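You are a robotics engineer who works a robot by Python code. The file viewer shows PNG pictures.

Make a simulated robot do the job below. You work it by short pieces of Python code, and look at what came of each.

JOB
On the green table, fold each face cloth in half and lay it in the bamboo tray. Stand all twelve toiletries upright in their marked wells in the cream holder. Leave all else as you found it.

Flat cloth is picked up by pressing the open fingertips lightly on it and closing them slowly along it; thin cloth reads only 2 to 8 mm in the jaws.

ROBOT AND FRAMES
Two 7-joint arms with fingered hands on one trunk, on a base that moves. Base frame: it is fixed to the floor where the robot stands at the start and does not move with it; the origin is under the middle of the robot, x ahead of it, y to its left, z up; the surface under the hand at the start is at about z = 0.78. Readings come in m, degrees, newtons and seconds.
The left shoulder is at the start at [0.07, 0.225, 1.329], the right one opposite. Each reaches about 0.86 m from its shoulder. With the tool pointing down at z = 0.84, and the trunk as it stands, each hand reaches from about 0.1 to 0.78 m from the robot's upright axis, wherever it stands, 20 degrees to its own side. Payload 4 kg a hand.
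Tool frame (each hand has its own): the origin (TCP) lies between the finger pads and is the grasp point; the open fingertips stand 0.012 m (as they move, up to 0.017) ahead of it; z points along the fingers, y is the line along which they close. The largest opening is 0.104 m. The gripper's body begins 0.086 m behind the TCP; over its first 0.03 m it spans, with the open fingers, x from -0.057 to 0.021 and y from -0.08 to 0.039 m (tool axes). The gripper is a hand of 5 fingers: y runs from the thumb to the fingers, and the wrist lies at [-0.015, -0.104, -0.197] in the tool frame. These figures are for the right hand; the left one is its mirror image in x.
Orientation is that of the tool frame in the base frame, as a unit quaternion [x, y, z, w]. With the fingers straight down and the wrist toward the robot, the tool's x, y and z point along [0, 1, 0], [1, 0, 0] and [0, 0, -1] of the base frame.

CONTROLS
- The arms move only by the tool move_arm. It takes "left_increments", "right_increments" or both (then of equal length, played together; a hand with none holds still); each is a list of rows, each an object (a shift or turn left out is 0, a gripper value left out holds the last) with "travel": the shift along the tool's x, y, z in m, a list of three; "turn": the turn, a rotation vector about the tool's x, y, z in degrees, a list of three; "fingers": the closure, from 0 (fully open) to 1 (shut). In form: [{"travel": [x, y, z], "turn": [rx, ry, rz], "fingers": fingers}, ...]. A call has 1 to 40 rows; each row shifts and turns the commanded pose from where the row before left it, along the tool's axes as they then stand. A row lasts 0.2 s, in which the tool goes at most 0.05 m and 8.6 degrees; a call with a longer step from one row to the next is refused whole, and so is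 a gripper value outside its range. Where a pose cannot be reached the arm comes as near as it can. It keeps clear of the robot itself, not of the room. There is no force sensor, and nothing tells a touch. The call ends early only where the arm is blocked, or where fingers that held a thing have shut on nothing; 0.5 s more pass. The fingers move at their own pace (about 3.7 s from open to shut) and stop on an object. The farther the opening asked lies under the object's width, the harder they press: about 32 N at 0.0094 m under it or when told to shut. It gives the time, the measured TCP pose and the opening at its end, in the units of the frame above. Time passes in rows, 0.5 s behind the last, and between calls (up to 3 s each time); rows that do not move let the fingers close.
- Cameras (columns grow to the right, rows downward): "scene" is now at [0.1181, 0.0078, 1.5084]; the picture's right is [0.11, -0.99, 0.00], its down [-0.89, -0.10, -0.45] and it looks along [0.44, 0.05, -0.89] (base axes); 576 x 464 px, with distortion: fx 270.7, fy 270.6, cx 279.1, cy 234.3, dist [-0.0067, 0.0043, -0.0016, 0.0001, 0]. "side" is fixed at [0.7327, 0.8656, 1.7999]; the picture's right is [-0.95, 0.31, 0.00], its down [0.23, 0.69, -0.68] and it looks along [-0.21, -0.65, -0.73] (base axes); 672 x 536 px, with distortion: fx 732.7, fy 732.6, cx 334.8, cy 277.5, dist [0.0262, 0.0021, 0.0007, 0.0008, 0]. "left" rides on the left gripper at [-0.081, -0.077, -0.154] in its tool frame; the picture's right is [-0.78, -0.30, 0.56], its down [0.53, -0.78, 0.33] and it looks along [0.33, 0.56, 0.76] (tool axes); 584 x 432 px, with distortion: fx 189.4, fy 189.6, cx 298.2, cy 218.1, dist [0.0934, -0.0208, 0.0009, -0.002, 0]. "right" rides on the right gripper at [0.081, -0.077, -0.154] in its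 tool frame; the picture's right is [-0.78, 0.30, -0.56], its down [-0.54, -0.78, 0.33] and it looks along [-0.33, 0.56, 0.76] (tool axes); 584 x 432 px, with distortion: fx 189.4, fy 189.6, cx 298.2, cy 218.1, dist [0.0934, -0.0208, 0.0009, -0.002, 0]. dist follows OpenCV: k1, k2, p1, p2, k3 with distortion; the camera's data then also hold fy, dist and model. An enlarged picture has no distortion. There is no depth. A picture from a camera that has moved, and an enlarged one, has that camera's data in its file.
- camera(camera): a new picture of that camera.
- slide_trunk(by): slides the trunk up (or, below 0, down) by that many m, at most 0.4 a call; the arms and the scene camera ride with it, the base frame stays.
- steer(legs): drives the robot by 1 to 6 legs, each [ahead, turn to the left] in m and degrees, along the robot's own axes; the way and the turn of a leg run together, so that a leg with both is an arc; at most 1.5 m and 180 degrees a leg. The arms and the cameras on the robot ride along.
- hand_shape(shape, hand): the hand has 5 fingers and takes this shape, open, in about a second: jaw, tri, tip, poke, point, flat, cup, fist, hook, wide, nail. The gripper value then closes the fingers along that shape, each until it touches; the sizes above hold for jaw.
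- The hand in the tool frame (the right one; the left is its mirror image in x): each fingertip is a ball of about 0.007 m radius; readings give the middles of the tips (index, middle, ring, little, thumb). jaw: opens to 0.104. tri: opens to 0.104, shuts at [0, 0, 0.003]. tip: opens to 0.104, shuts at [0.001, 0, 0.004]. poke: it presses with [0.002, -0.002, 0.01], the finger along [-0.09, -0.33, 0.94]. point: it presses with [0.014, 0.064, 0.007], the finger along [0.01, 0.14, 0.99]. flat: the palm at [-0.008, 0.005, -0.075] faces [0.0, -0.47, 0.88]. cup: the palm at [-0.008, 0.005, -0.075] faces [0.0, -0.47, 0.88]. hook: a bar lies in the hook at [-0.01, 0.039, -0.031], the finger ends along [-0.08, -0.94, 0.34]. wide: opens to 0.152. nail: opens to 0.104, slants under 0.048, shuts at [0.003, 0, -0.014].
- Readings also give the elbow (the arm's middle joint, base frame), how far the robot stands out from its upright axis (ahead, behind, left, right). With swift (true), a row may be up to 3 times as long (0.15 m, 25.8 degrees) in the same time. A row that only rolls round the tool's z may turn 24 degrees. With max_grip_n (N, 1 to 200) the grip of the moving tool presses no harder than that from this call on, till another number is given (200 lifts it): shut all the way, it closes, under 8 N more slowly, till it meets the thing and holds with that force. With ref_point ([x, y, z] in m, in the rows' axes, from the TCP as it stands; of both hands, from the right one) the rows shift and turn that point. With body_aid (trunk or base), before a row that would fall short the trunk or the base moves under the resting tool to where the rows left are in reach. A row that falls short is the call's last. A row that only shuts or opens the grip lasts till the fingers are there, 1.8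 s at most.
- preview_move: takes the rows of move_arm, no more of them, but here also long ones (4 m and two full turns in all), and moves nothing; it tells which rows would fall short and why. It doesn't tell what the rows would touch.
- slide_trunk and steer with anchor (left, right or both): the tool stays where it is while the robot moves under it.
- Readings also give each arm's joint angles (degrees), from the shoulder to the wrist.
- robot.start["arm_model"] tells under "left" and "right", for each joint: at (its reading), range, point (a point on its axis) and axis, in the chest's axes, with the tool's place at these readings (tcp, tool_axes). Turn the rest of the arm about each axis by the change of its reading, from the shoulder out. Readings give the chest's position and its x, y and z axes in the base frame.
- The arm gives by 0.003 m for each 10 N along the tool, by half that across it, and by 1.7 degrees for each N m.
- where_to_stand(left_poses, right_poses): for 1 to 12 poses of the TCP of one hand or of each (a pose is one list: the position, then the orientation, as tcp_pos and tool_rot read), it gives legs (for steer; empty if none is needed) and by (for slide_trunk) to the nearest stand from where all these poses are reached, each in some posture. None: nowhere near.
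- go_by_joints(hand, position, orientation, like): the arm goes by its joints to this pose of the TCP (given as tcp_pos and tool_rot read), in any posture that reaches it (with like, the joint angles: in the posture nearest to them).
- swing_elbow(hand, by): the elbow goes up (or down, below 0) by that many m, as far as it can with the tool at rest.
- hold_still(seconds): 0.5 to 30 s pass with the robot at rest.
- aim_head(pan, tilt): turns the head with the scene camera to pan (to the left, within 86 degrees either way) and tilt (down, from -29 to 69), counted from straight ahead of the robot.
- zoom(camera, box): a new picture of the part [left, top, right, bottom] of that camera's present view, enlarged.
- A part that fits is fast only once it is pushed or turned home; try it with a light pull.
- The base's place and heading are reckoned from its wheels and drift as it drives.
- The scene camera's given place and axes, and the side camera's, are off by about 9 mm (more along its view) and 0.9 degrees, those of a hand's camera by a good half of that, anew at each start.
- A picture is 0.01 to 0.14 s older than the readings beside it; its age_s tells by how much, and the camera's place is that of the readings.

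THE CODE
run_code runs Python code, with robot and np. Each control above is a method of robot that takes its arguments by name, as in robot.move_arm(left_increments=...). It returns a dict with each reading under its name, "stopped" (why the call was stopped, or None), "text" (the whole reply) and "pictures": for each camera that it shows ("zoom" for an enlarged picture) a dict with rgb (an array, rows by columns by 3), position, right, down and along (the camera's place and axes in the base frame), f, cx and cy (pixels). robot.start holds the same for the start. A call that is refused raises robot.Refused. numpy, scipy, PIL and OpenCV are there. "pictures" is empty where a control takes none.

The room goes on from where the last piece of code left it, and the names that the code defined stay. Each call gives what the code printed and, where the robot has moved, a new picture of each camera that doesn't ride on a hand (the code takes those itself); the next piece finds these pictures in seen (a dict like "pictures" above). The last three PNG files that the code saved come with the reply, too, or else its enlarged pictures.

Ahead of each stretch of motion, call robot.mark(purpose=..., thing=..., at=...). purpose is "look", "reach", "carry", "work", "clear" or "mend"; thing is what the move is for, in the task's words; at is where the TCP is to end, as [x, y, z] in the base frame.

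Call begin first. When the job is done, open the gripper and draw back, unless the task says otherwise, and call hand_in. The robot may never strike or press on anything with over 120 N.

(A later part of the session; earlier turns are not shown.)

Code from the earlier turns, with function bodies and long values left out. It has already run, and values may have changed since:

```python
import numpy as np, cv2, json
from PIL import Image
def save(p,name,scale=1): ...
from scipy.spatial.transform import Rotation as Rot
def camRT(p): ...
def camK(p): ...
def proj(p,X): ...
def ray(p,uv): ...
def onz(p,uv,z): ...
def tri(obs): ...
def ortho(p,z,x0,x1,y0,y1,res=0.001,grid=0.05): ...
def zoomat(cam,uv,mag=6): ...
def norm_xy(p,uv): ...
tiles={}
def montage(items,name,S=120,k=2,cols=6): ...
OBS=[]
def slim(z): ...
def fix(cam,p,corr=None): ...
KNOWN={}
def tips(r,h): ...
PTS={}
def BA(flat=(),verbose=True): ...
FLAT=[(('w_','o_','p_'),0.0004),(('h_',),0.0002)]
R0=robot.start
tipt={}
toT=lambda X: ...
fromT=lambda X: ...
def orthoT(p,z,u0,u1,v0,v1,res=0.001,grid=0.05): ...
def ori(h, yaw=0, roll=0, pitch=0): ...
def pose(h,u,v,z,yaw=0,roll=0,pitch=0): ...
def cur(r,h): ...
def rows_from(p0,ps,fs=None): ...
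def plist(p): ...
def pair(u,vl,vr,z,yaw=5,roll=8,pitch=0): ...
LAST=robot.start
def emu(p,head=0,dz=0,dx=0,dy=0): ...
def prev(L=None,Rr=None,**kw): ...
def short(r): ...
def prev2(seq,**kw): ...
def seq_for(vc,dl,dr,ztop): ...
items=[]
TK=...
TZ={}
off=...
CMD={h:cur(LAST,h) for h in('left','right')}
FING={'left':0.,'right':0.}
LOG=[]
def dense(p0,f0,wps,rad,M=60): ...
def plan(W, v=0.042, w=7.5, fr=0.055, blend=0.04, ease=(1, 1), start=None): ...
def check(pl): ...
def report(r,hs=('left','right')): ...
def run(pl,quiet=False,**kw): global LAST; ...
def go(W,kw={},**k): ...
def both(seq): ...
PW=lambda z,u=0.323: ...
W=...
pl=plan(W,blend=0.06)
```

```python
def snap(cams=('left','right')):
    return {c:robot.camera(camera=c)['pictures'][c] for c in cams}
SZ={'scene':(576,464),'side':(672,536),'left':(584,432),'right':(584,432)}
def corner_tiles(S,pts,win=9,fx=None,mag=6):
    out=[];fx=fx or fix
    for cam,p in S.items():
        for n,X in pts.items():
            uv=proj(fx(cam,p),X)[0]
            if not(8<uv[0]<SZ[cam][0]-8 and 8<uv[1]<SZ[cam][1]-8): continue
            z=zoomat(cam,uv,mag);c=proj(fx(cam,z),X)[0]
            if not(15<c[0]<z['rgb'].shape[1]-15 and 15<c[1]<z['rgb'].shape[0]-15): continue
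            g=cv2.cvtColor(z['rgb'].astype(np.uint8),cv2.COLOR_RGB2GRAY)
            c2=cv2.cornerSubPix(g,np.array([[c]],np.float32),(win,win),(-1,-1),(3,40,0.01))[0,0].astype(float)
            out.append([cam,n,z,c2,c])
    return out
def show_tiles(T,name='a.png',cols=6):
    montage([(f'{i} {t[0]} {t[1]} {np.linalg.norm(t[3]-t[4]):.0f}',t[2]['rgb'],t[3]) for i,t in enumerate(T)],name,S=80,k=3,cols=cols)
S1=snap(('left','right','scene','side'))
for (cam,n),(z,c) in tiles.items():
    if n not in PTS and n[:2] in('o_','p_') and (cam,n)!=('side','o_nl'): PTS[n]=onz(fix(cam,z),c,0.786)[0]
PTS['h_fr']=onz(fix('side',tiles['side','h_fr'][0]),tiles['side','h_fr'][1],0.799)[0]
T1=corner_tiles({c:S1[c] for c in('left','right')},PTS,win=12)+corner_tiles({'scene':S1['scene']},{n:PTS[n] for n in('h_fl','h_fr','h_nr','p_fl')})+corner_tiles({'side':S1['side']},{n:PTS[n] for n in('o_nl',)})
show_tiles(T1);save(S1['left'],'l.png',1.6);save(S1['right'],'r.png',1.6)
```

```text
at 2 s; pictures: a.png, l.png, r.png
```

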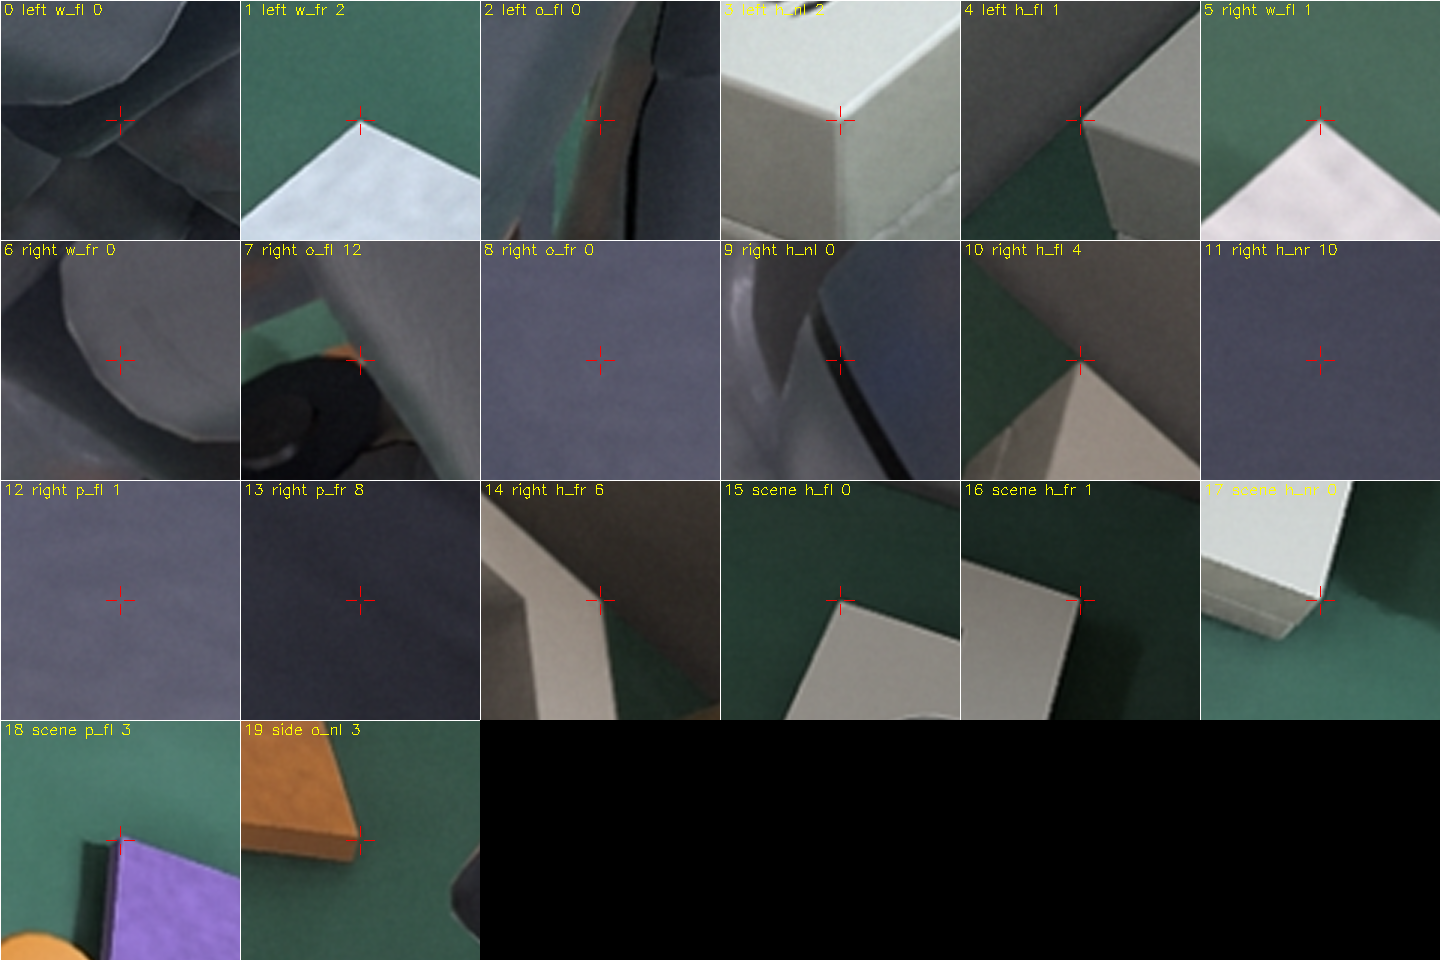

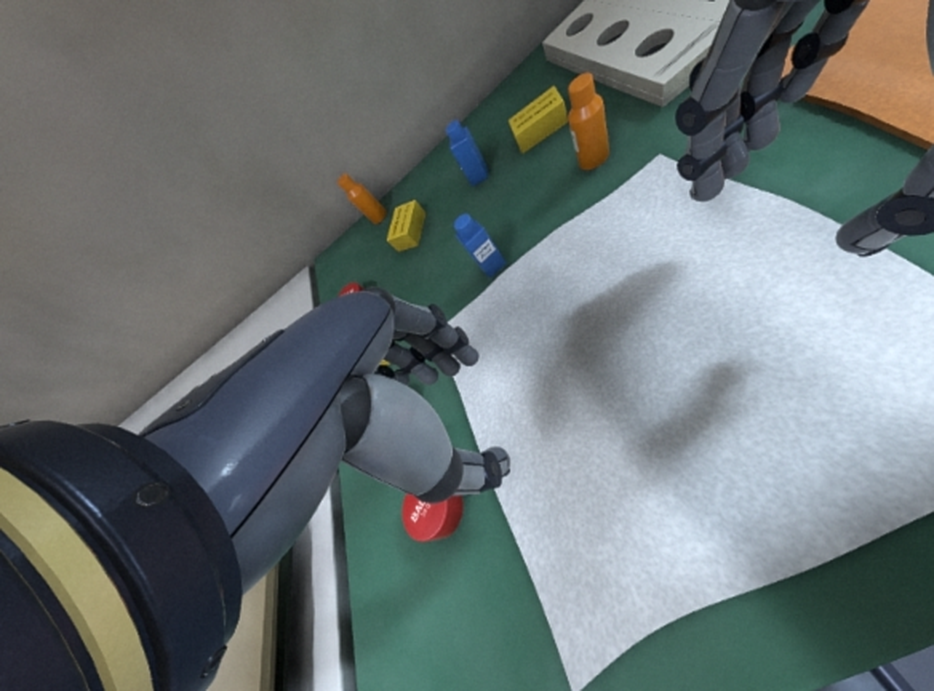

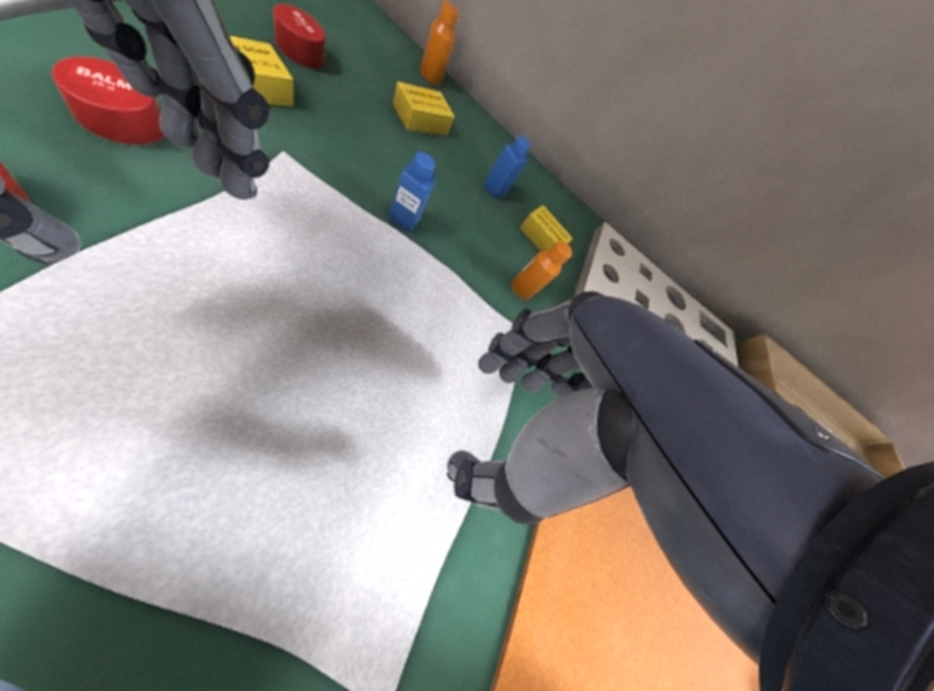

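```python
def add_obs(T,idx,w=1.0):
    for i in idx: OBS.append((T[i][0],slim(T[i][2]),T[i][1],T[i][3],w))
add_obs(T1,[1,3,4,5,10,15,16,17,18,19])
s=BA(FLAT)
for n in PTS: print(n,np.round(toT(PTS[n]),4))
OBJ0={'sh1':(0.70,0.447),'sh2':(0.50,0.222),'sh3':(0.39,-0.148),'lo1':(0.61,0.305),'lo2':(0.475,0.352),'lo3':(0.297,-0.142),'ba1':(0.565,0.513),'ba2':(0.385,0.50),'ba3':(0.297,0.486),'so1':(0.597,0.225),'so2':(0.617,0.41),'so3':(0.483,0.50)}
ZO={}
for n,(u,v) in OBJ0.items():
    for cam in('scene','side','left','right'):
        uv=proj(fix(cam,S1[cam]),fromT([u,v,0.81 if n[:2] in('sh','lo') else 0.795]))[0]
        if 10<uv[0]<SZ[cam][0]-10 and 10<uv[1]<SZ[cam][1]-10: ZO[n,cam]=zoomat(cam,uv,6)
ZH={'scene':robot.zoom(camera='scene',box=[282,168,398,262])['pictures']['zoom'],'side':robot.zoom(camera='side',box=[175,195,315,310])['pictures']['zoom']}
Image.fromarray(np.hstack([orthoT(fix(c,S1[c]),0.786,0.17,0.48,0.16,0.47,res=0.0007,grid=0.05) for c in('left','right','side')])).save('a.png')
```

```text
scene [ 5.4 -9.   5.7] [-0.06 -1.23 -0.46]
side [ 1.   0.4 -8.9] [-0.06 -0.08  0.07]
left [2.  1.6 0.6] [-0.2  -0.   -0.24]
right [-1.7 -1.6  8.5] [-0.32  0.72  0.54]
rms mm 0.40506122466246247 [('side', 'tip0left4', np.float64(1.3)), ('side', 'tip0right4', np.float64(0.9)), ('left', 'tip0left4', np.float64(1.2))]
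w_fl [0.444  0.4431 0.7855]
w_fr [0.4494 0.1937 0.7847]
w_nl [0.1916 0.4404 0.7854]
o_fl [0.4537 0.1243 0.786 ]
o_fr [ 0.4418 -0.1241  0.7852]
o_nr [ 0.1899 -0.1095  0.7855]
p_nl [ 0.1959 -0.1773  0.7854]
h_nl [0.4958 0.157  0.7985]
h_fl [0.7006 0.1578 0.7984]
h_nr [ 0.497  -0.1131  0.7985]
w_nr [0.197  0.1906 0.7852]
p_fl [ 0.4482 -0.1784  0.7851]
p_nr [ 0.197  -0.4238  0.786 ]
o_nl [0.2015 0.1403 0.7851]
p_fr [ 0.4497 -0.4276  0.786 ]
h_fr [ 0.7021 -0.1122  0.7984]
at 2 s; pictures: a.png
```

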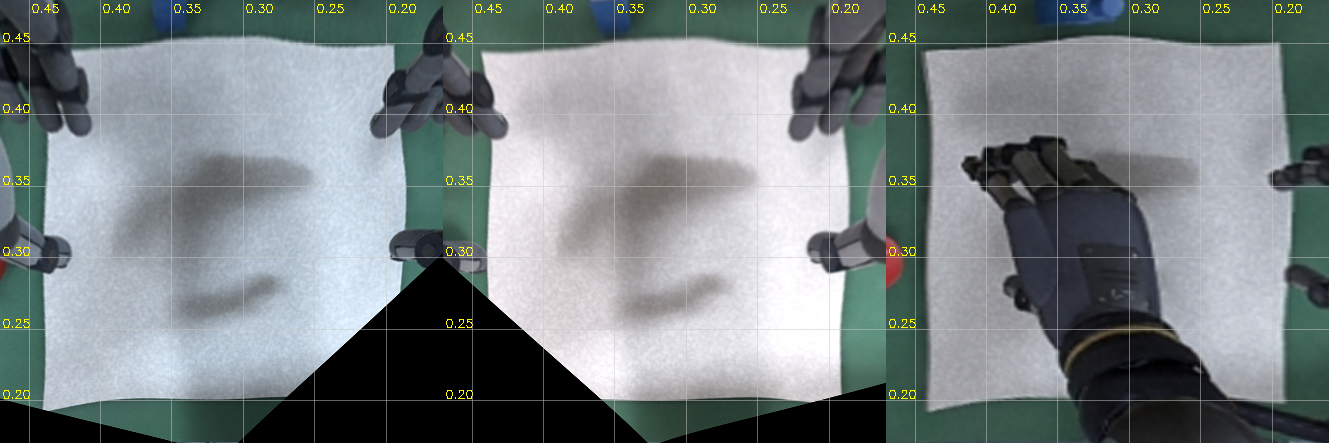

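```python
r=go(both([(PW(0.805),None),(PW(0.795),None)]),v=[0.025,0.006],ease=(1,0))
for h in('left','right'): print(h,r[h+'_fingertips'],np.round(tips(r,h)[:,2]-0.007,4))
S=snap();save(S['left'],'l.png',1.5);save(S['right'],'r.png',1.5)
```

```text
left T [0.3231 0.408  0.7959] err mm [0.1 0.  0.9] deg 0.42 w 0.0624 f 0.40
right T [0.3229 0.226  0.7956] err mm [-0.1  0.   0.6] deg 0.21 w 0.0612 f 0.40
left [[-0.0056, 0.0376, 0.0041], [0.0113, 0.0388, 0.004], [0.0268, 0.0394, 0.0002], [0.042, 0.0413, -0.0118], [-0.0002, -0.0386, 0.0032]] [0.7855 0.7839 0.7862 0.7967 0.7856]
right [[0.0058, 0.0375, 0.0035], [-0.0107, 0.0387, 0.0039], [-0.0271, 0.0392, 0.0001], [-0.0429, 0.0413, -0.0114], [-0.0001, -0.039, 0.0026]] [0.7858 0.7837 0.7858 0.7957 0.7859]
at 4 s; pictures: scene, side, l.png, r.png
```

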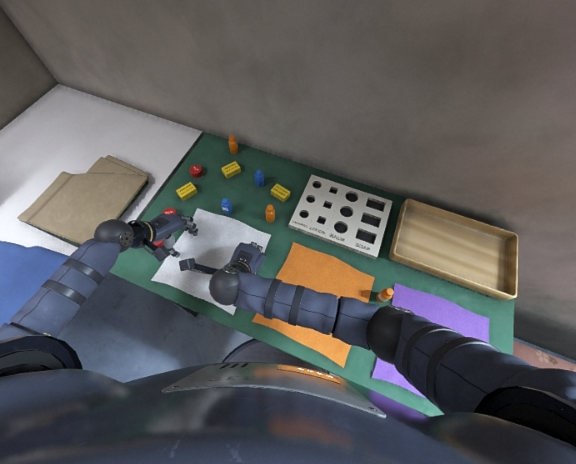

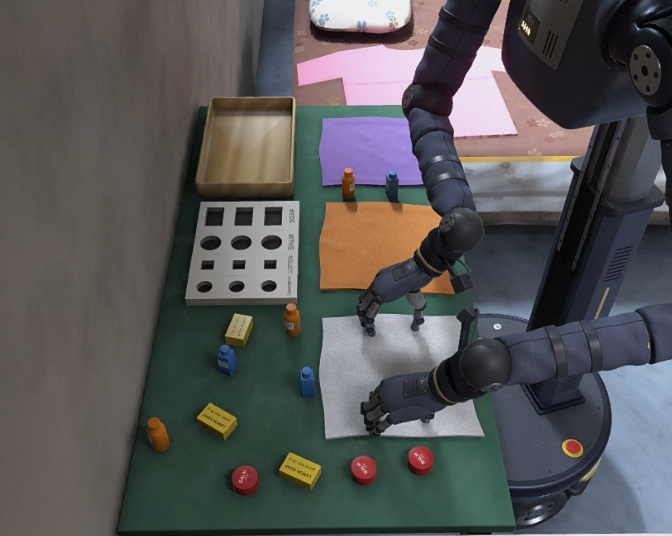

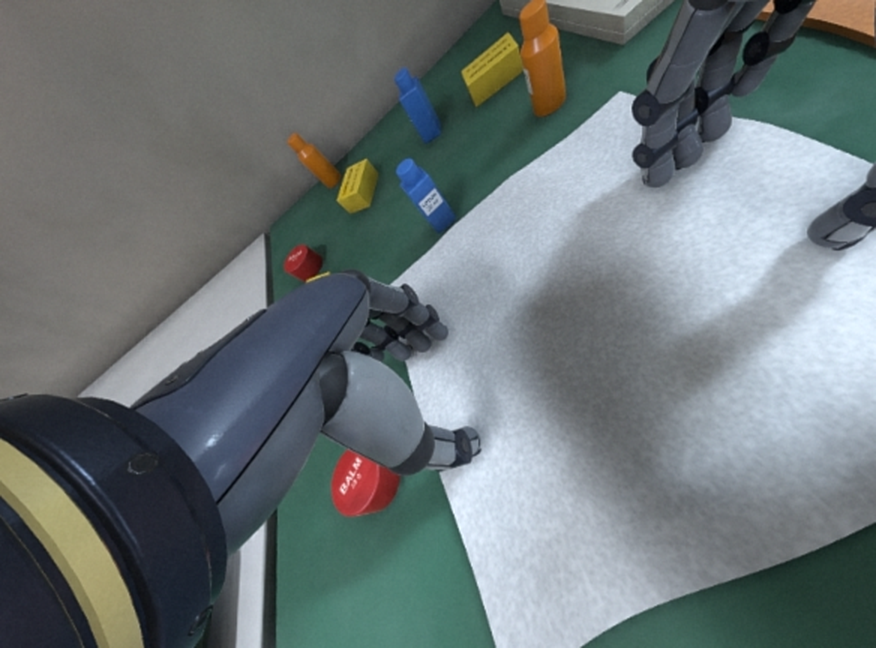

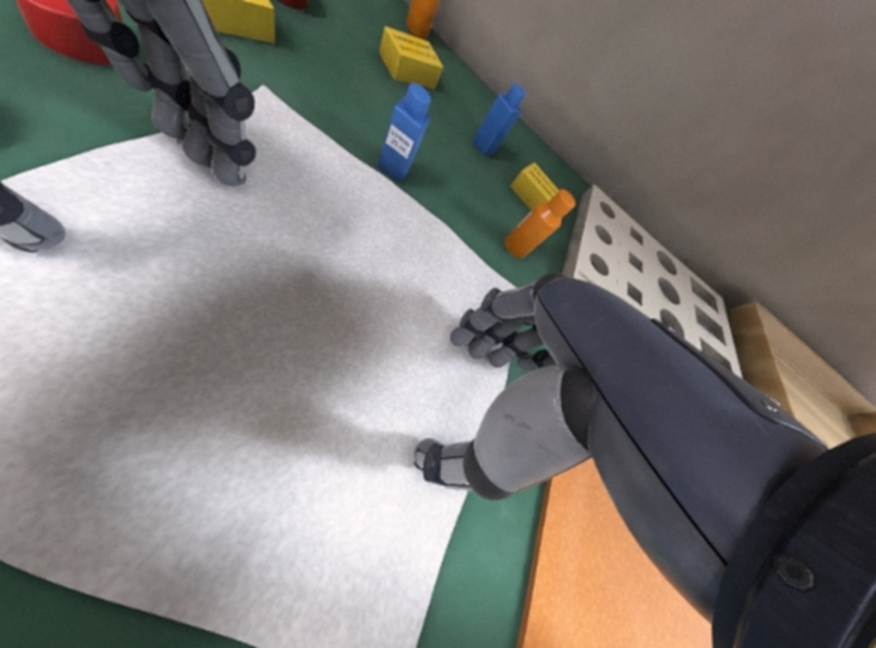

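```python
za=robot.zoom(camera='left',box=[400,50,584,186])['pictures']['zoom']
zb=robot.zoom(camera='right',box=[0,50,184,186])['pictures']['zoom']
zc=robot.zoom(camera='side',box=[340,275,452,365])['pictures']['zoom']
save(za,'a.png',1.5);save(zb,'b.png',1.5);save(zc,'c.png',1.3)
```

```text
at 4 s; pictures: a.png, b.png, c.png
```

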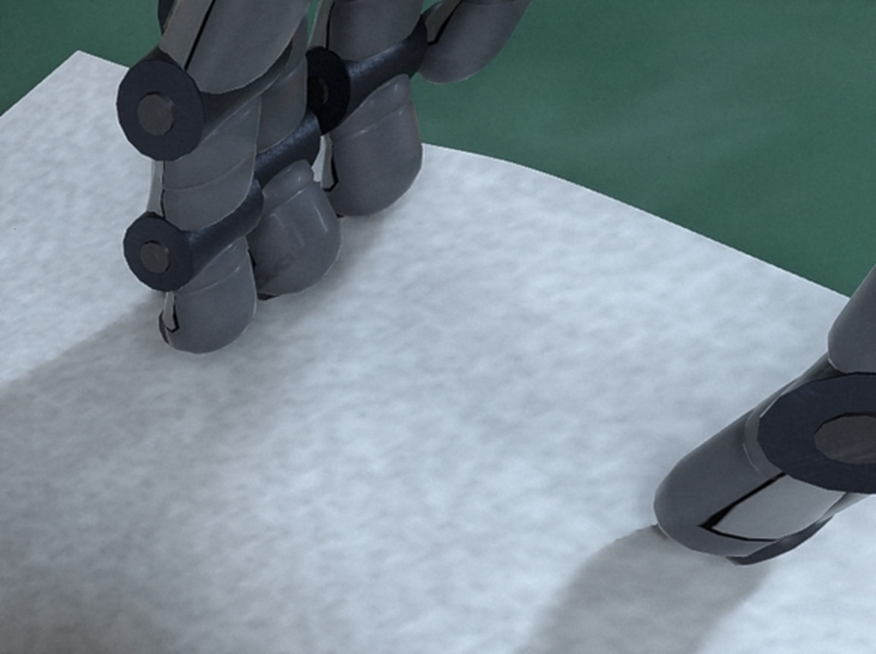

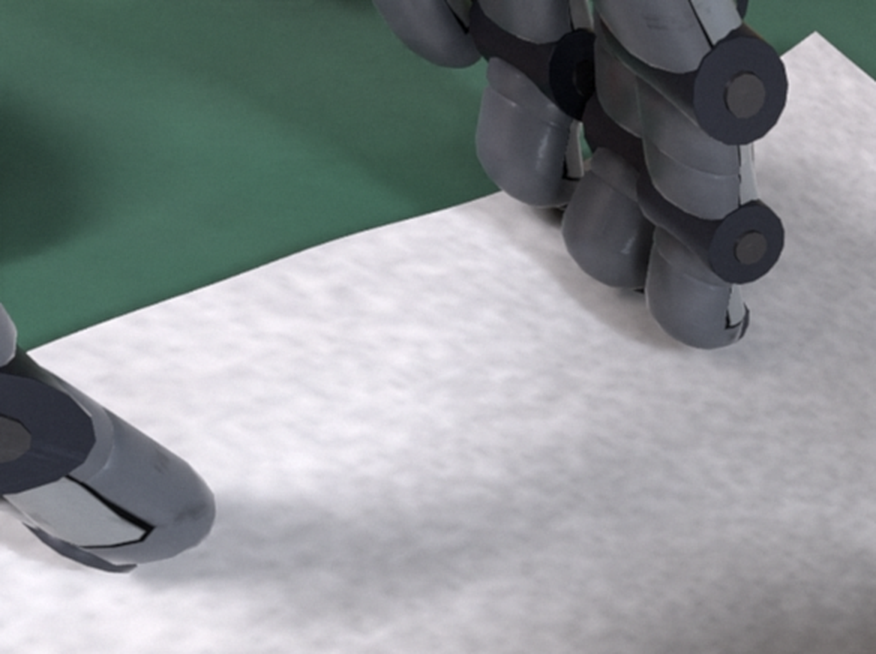

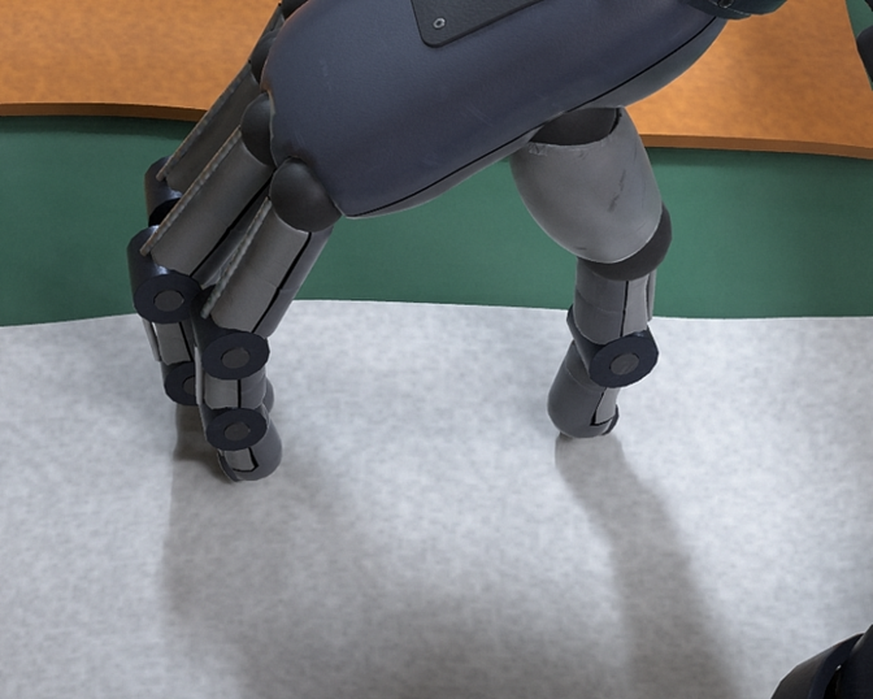

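```python
robot.mark(purpose='work',thing='white face cloth',at=list(PW(0.7935)[0][0]))
r=go(both([(PW(0.7932),0.41),(PW(0.7932),0.72)]),v=0.003,fr=0.03,ease=(0,0),blend=0.0)
for h in('left','right'): print(h,r[h+'_fingertips'],np.round(tips(r,h)[:,2]-0.007,4))
S=snap();save(S['left'],'l.png',1.5);save(S['right'],'r.png',1.5)
zc=robot.zoom(camera='side',box=[300,270,510,450])['pictures']['zoom'];save(zc,'c.png',1.3)
```

```text
left T [0.3237 0.4079 0.7947] err mm [ 0.7 -0.1  1.5] deg 0.52 w 0.026 f 0.72
right T [0.3242 0.226  0.7947] err mm [ 1.2 -0.   1.5] deg 0.32 w 0.0304 f 0.72
left [[-0.0052, 0.0177, 0.0037], [0.0108, 0.0235, 0.0041], [0.027, 0.0174, 0.0], [0.0431, 0.0187, -0.012], [-0.0007, -0.0122, 0.0006]] [0.7846 0.7827 0.7852 0.7956 0.7871]
right [[0.006, 0.0196, 0.0036], [-0.0108, 0.0238, 0.0032], [-0.0266, 0.0212, -0.001], [-0.0431, 0.0241, -0.0118], [-0.0004, -0.0204, 0.0031]] [0.7848 0.7835 0.7861 0.7952 0.7845]
at 10 s; pictures: scene, side, l.png, r.png, c.png
```

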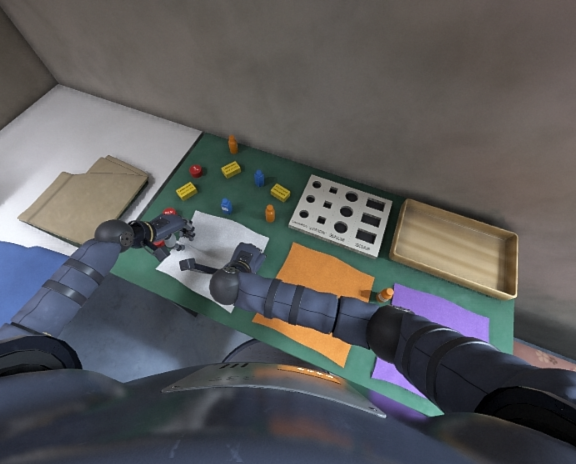

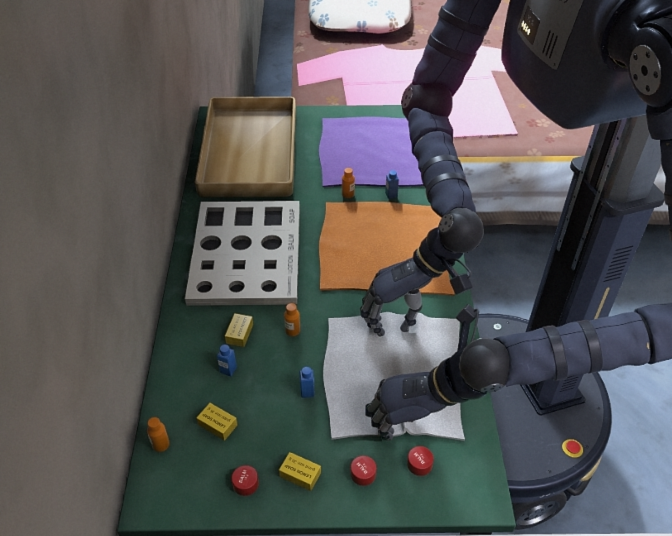

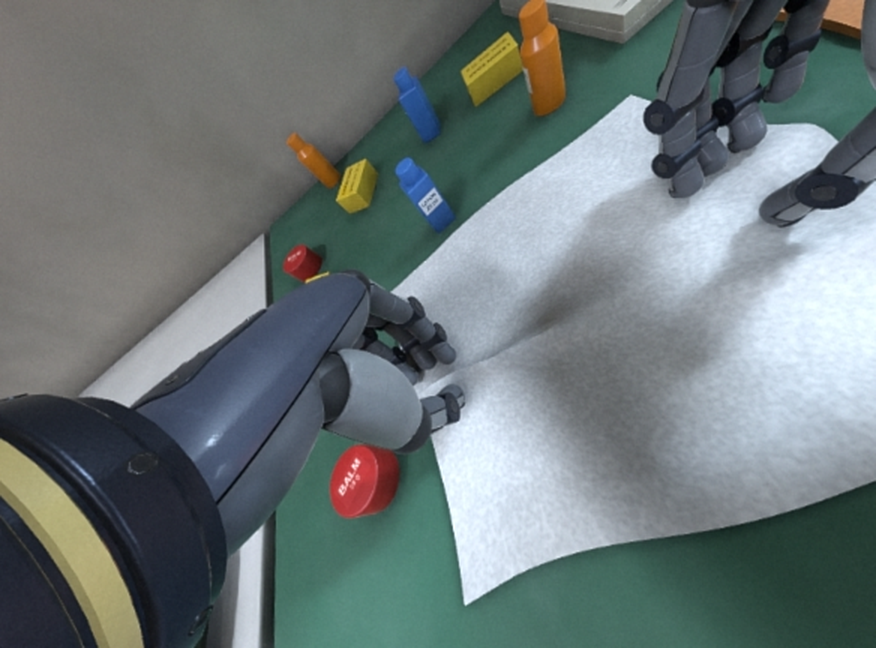

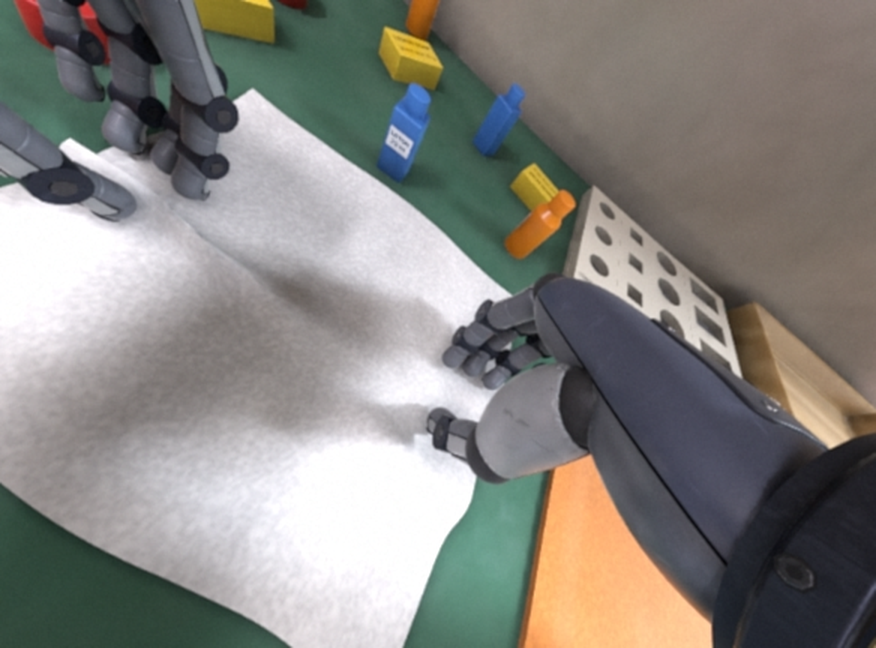

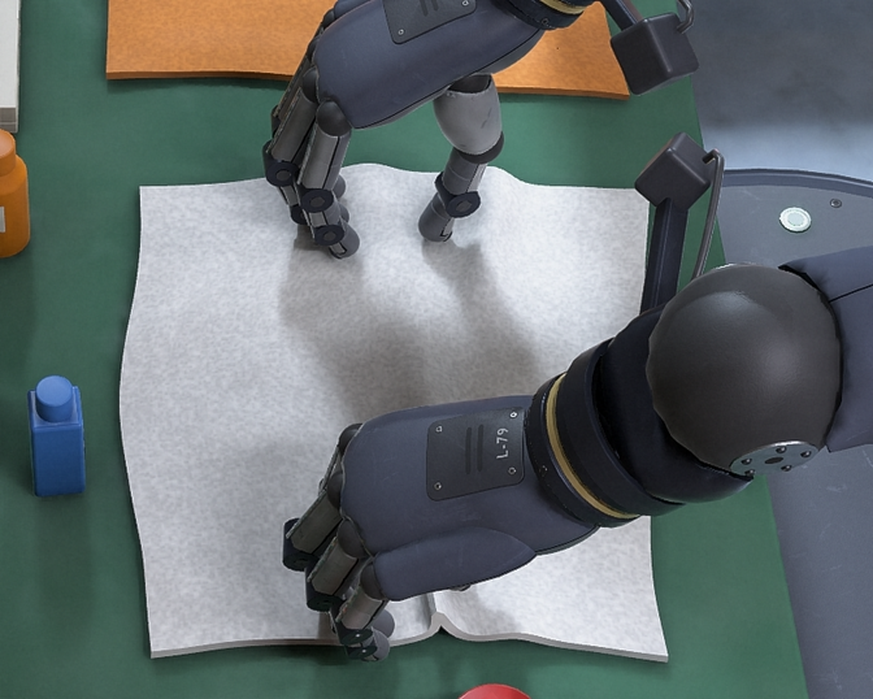

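```python
za=robot.zoom(camera='left',box=[400,50,584,186])['pictures']['zoom']
zb=robot.zoom(camera='right',box=[0,60,184,196])['pictures']['zoom']
save(za,'a.png',1.5);save(zb,'b.png',1.5)
Image.fromarray(np.hstack([orthoT(fix(c,p),0.786,0.17,0.48,0.16,0.47,res=0.0006,grid=0.05) for c,p in(('left',S['left']),('side',zc))])).save('c.png')
```

```text
at 10 s; pictures: a.png, b.png, c.png
```

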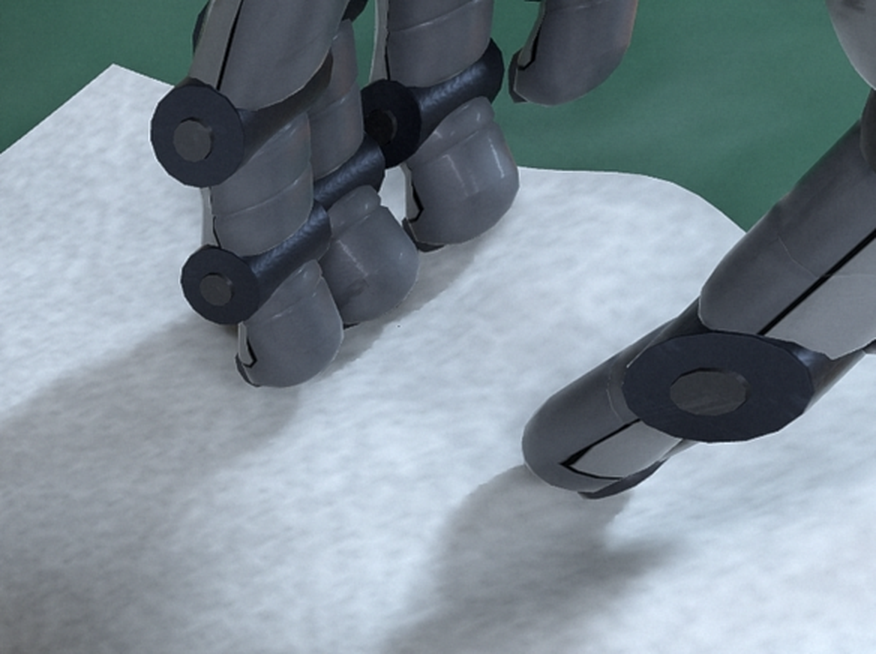

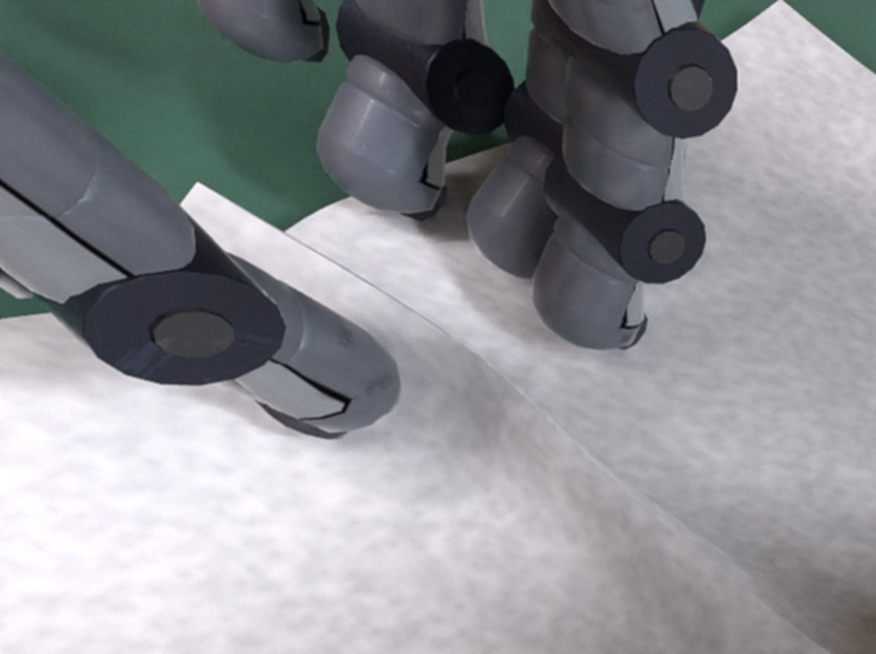

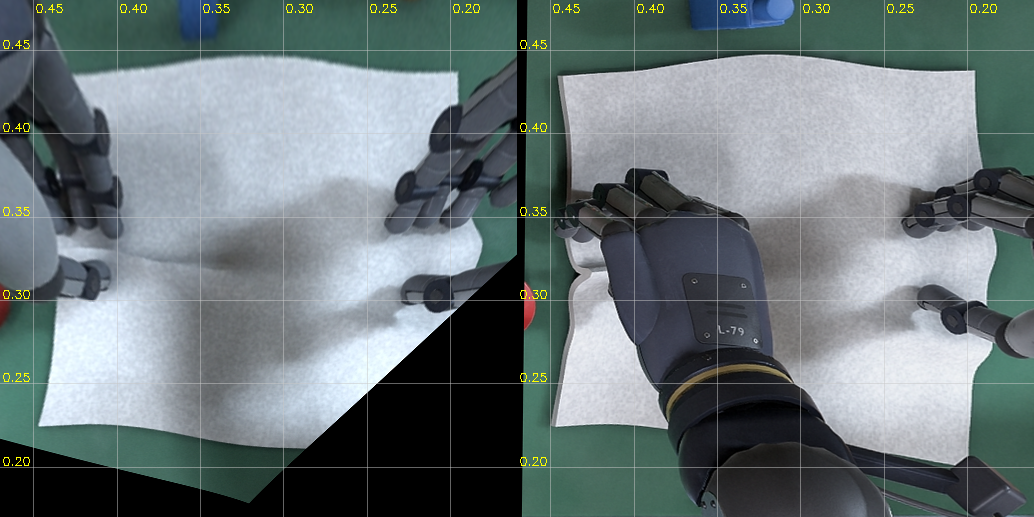

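```python
W={'left':[(PW(0.7930)[0],0.73),(PW(0.7930)[0],1.0)],'right':[(PW(0.7912)[1],0.73),(PW(0.7912)[1],1.0)]}
r=go(W,v=0.003,fr=0.03,ease=(0,0),blend=0.0)
for h in('left','right'): print(h,r[h+'_fingertips'],np.round(tips(r,h)[:,2]-0.007,4))
za=robot.zoom(camera='left',box=[400,50,584,186])['pictures']['zoom']
zb=robot.zoom(camera='right',box=[0,60,184,196])['pictures']['zoom']
save(za,'a.png',1.3);save(zb,'b.png',1.3)
zc=robot.zoom(camera='side',box=[300,270,510,450])['pictures']['zoom'];save(zc,'c.png',1.3)
```

```text
left T [0.3239 0.4078 0.7943] err mm [ 0.9 -0.2  1.3] deg 0.21 w 0.0064 f 1.00
right T [0.3246 0.2267 0.7947] err mm [1.6 0.7 3.5] deg 0.51 w 0.008 f 1.00
left [[-0.0091, 0.0102, 0.0039], [0.0101, 0.0128, 0.0029], [0.0272, 0.0068, -0.0001], [0.0432, 0.0072, -0.0119], [-0.0029, -0.0048, 0.0016]] [0.7844 0.7834 0.7846 0.7947 0.786 ]
right [[0.0021, 0.008, 0.0016], [-0.0113, 0.0136, 0.003], [-0.0274, 0.0077, 0.0007], [-0.043, 0.0092, -0.012], [-0.0037, 0.0037, -0.0026]] [0.7864 0.7837 0.7842 0.7953 0.7899]
at 12 s; pictures: scene, side, a.png, b.png, c.png
```

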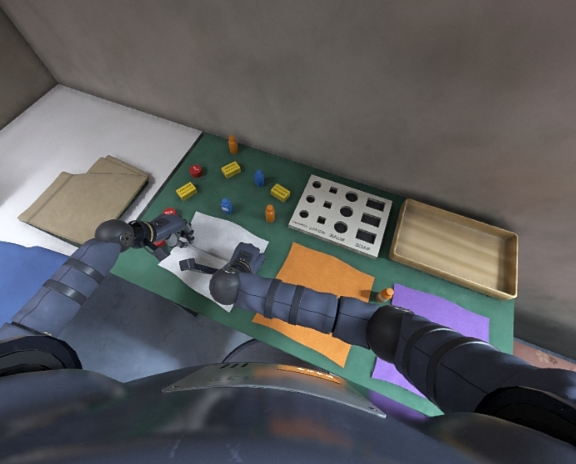

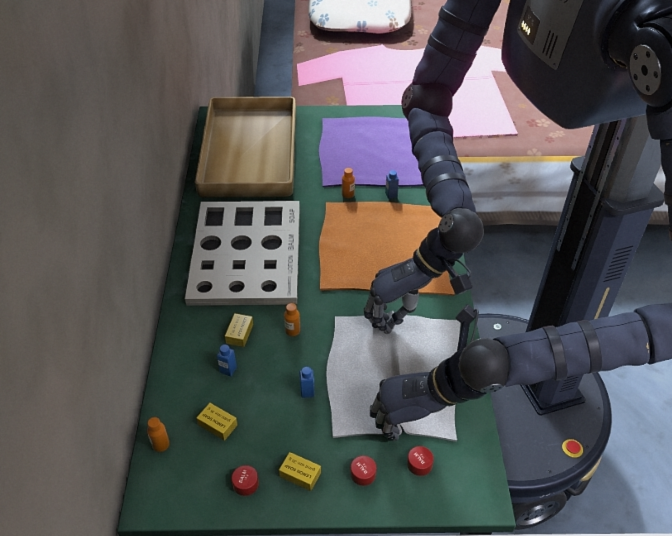

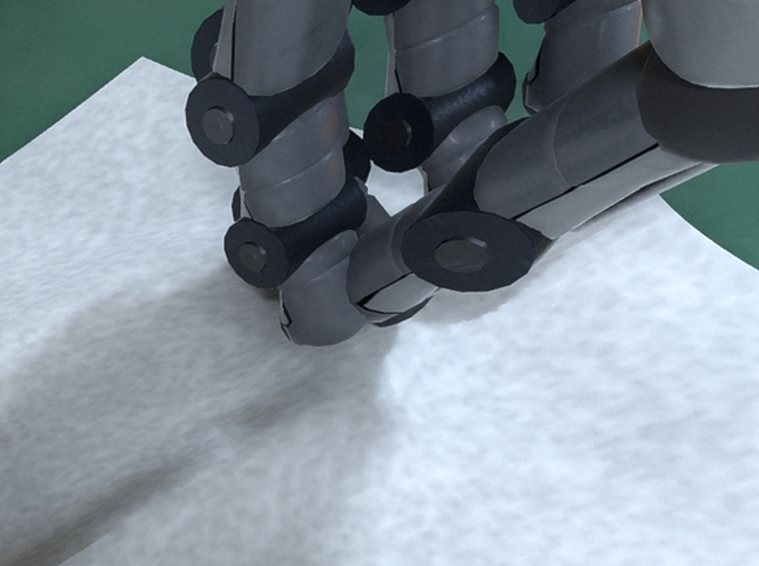

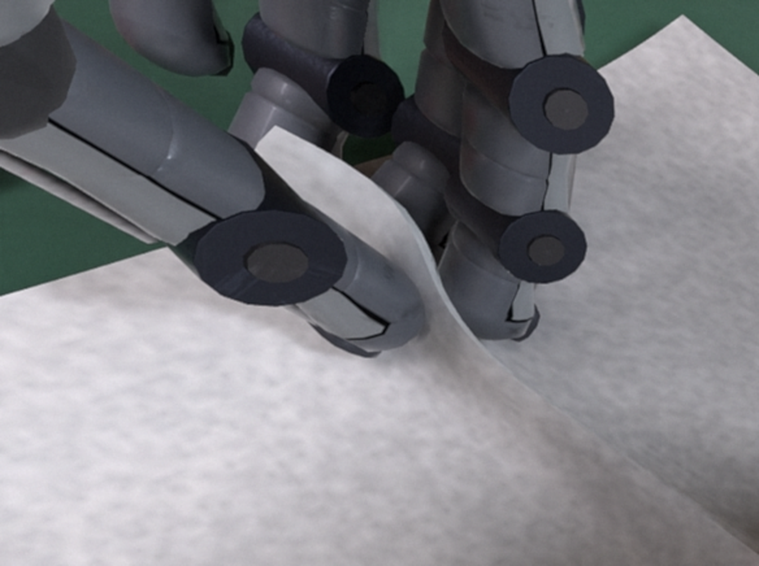

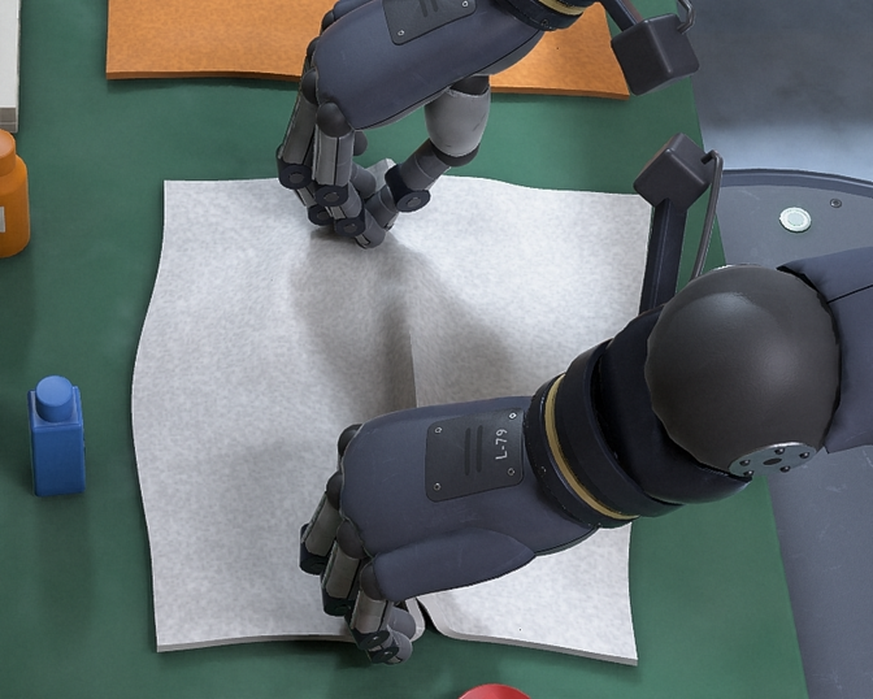

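```python
S=snap(('left','right','side','scene'))
Image.fromarray(np.hstack([orthoT(fix(c,p),0.786,0.17,0.48,0.16,0.47,res=0.0005,grid=0.025) for c,p in(('right',S['right']),('side',zc))])).save('c.png')
za=robot.zoom(camera='right',box=[260,190,400,330])['pictures']['zoom'];save(za,'a.png',1.3)
zb=robot.zoom(camera='side',box=[350,290,440,360])['pictures']['zoom'];save(zb,'b.png',1.3)
for h in('left','right'): print(np.round(toT(tips(LAST,h)),4))
```

```text
[[0.3333 0.3975 0.7914]
 [0.3375 0.4164 0.7904]
 [0.333  0.4342 0.7916]
 [0.3348 0.4512 0.8017]
 [0.3189 0.4052 0.793 ]]
[[0.3324 0.2297 0.7934]
 [0.3391 0.2171 0.7907]
 [0.3347 0.2003 0.7912]
 [0.3376 0.1837 0.8023]
 [0.3286 0.2231 0.7969]]
at 12 s; pictures: c.png, a.png, b.png
```

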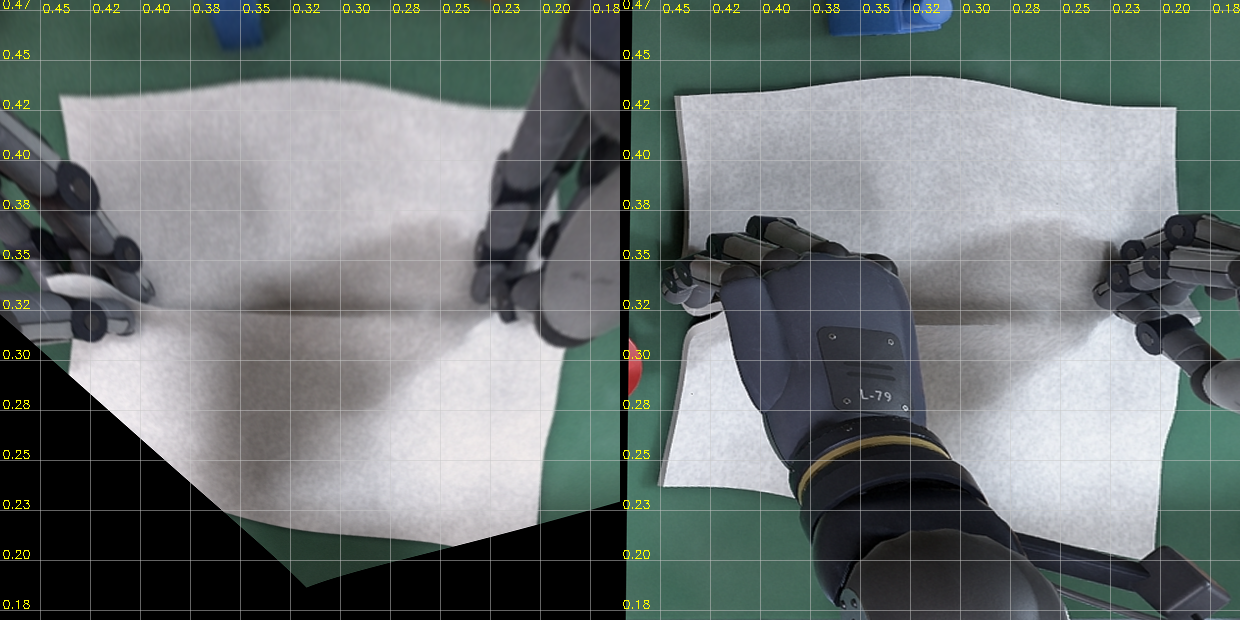

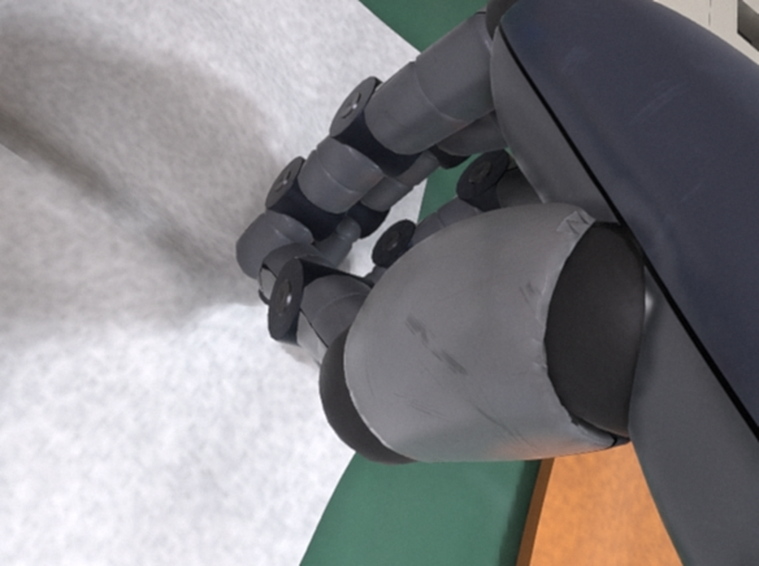

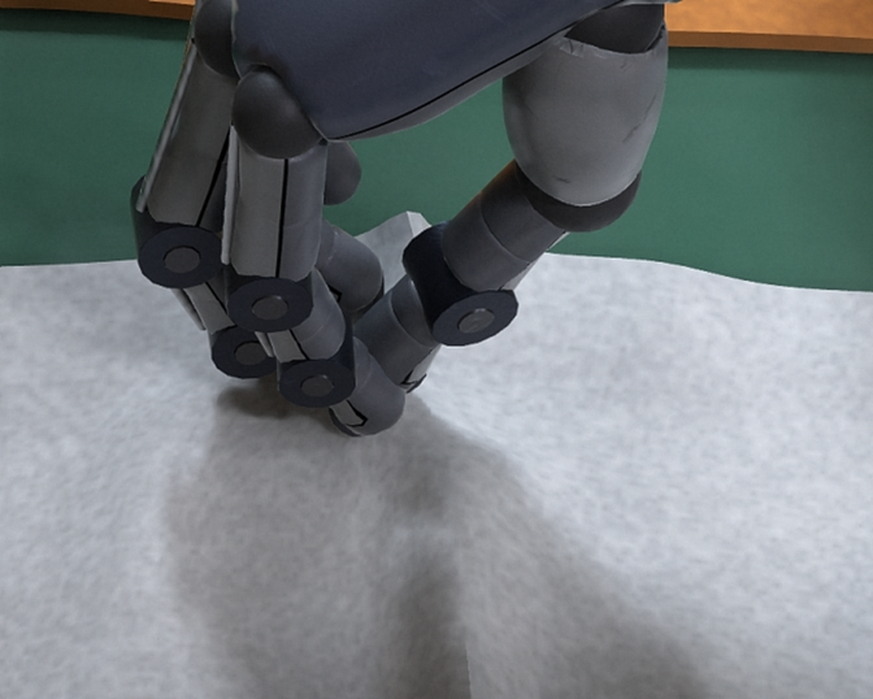

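```python
PR=lambda z,u=0.312:pose('right',u,0.226,z,4,3,-1.5)
robot.mark(purpose='mend',thing='white face cloth',at=list(PR(0.793)[0]))
r=go({'right':[(pose('right',0.323,0.226,0.812,5,6),0.8),(PR(0.812),0.14),(PR(0.803),0.1),(PR(0.7928),0.1)]},v=[0.01,0.02,0.01,0.005],blend=0.0,ease=(0,0))
h='right';print(h,r[h+'_fingertips'],np.round(tips(r,h)[:,2]-0.007,4))
za=robot.zoom(camera='left',box=[400,50,584,186])['pictures']['zoom'];save(za,'a.png',1.3)
zc=robot.zoom(camera='side',box=[300,270,510,450])['pictures']['zoom'];save(zc,'c.png',1.3)
```

```text
right T [0.3117 0.226  0.7942] err mm [-0.3  0.   1.4] deg 0.31 w 0.0936 f 0.10
right [[0.0058, 0.0537, 0.0038], [-0.0101, 0.0536, 0.0033], [-0.0284, 0.0544, 0.0008], [-0.0429, 0.0506, -0.0166], [-0.0003, -0.0548, 0.0032]] [0.7852 0.7848 0.7863 0.8027 0.7825]
at 17 s; pictures: scene, side, a.png, c.png
```

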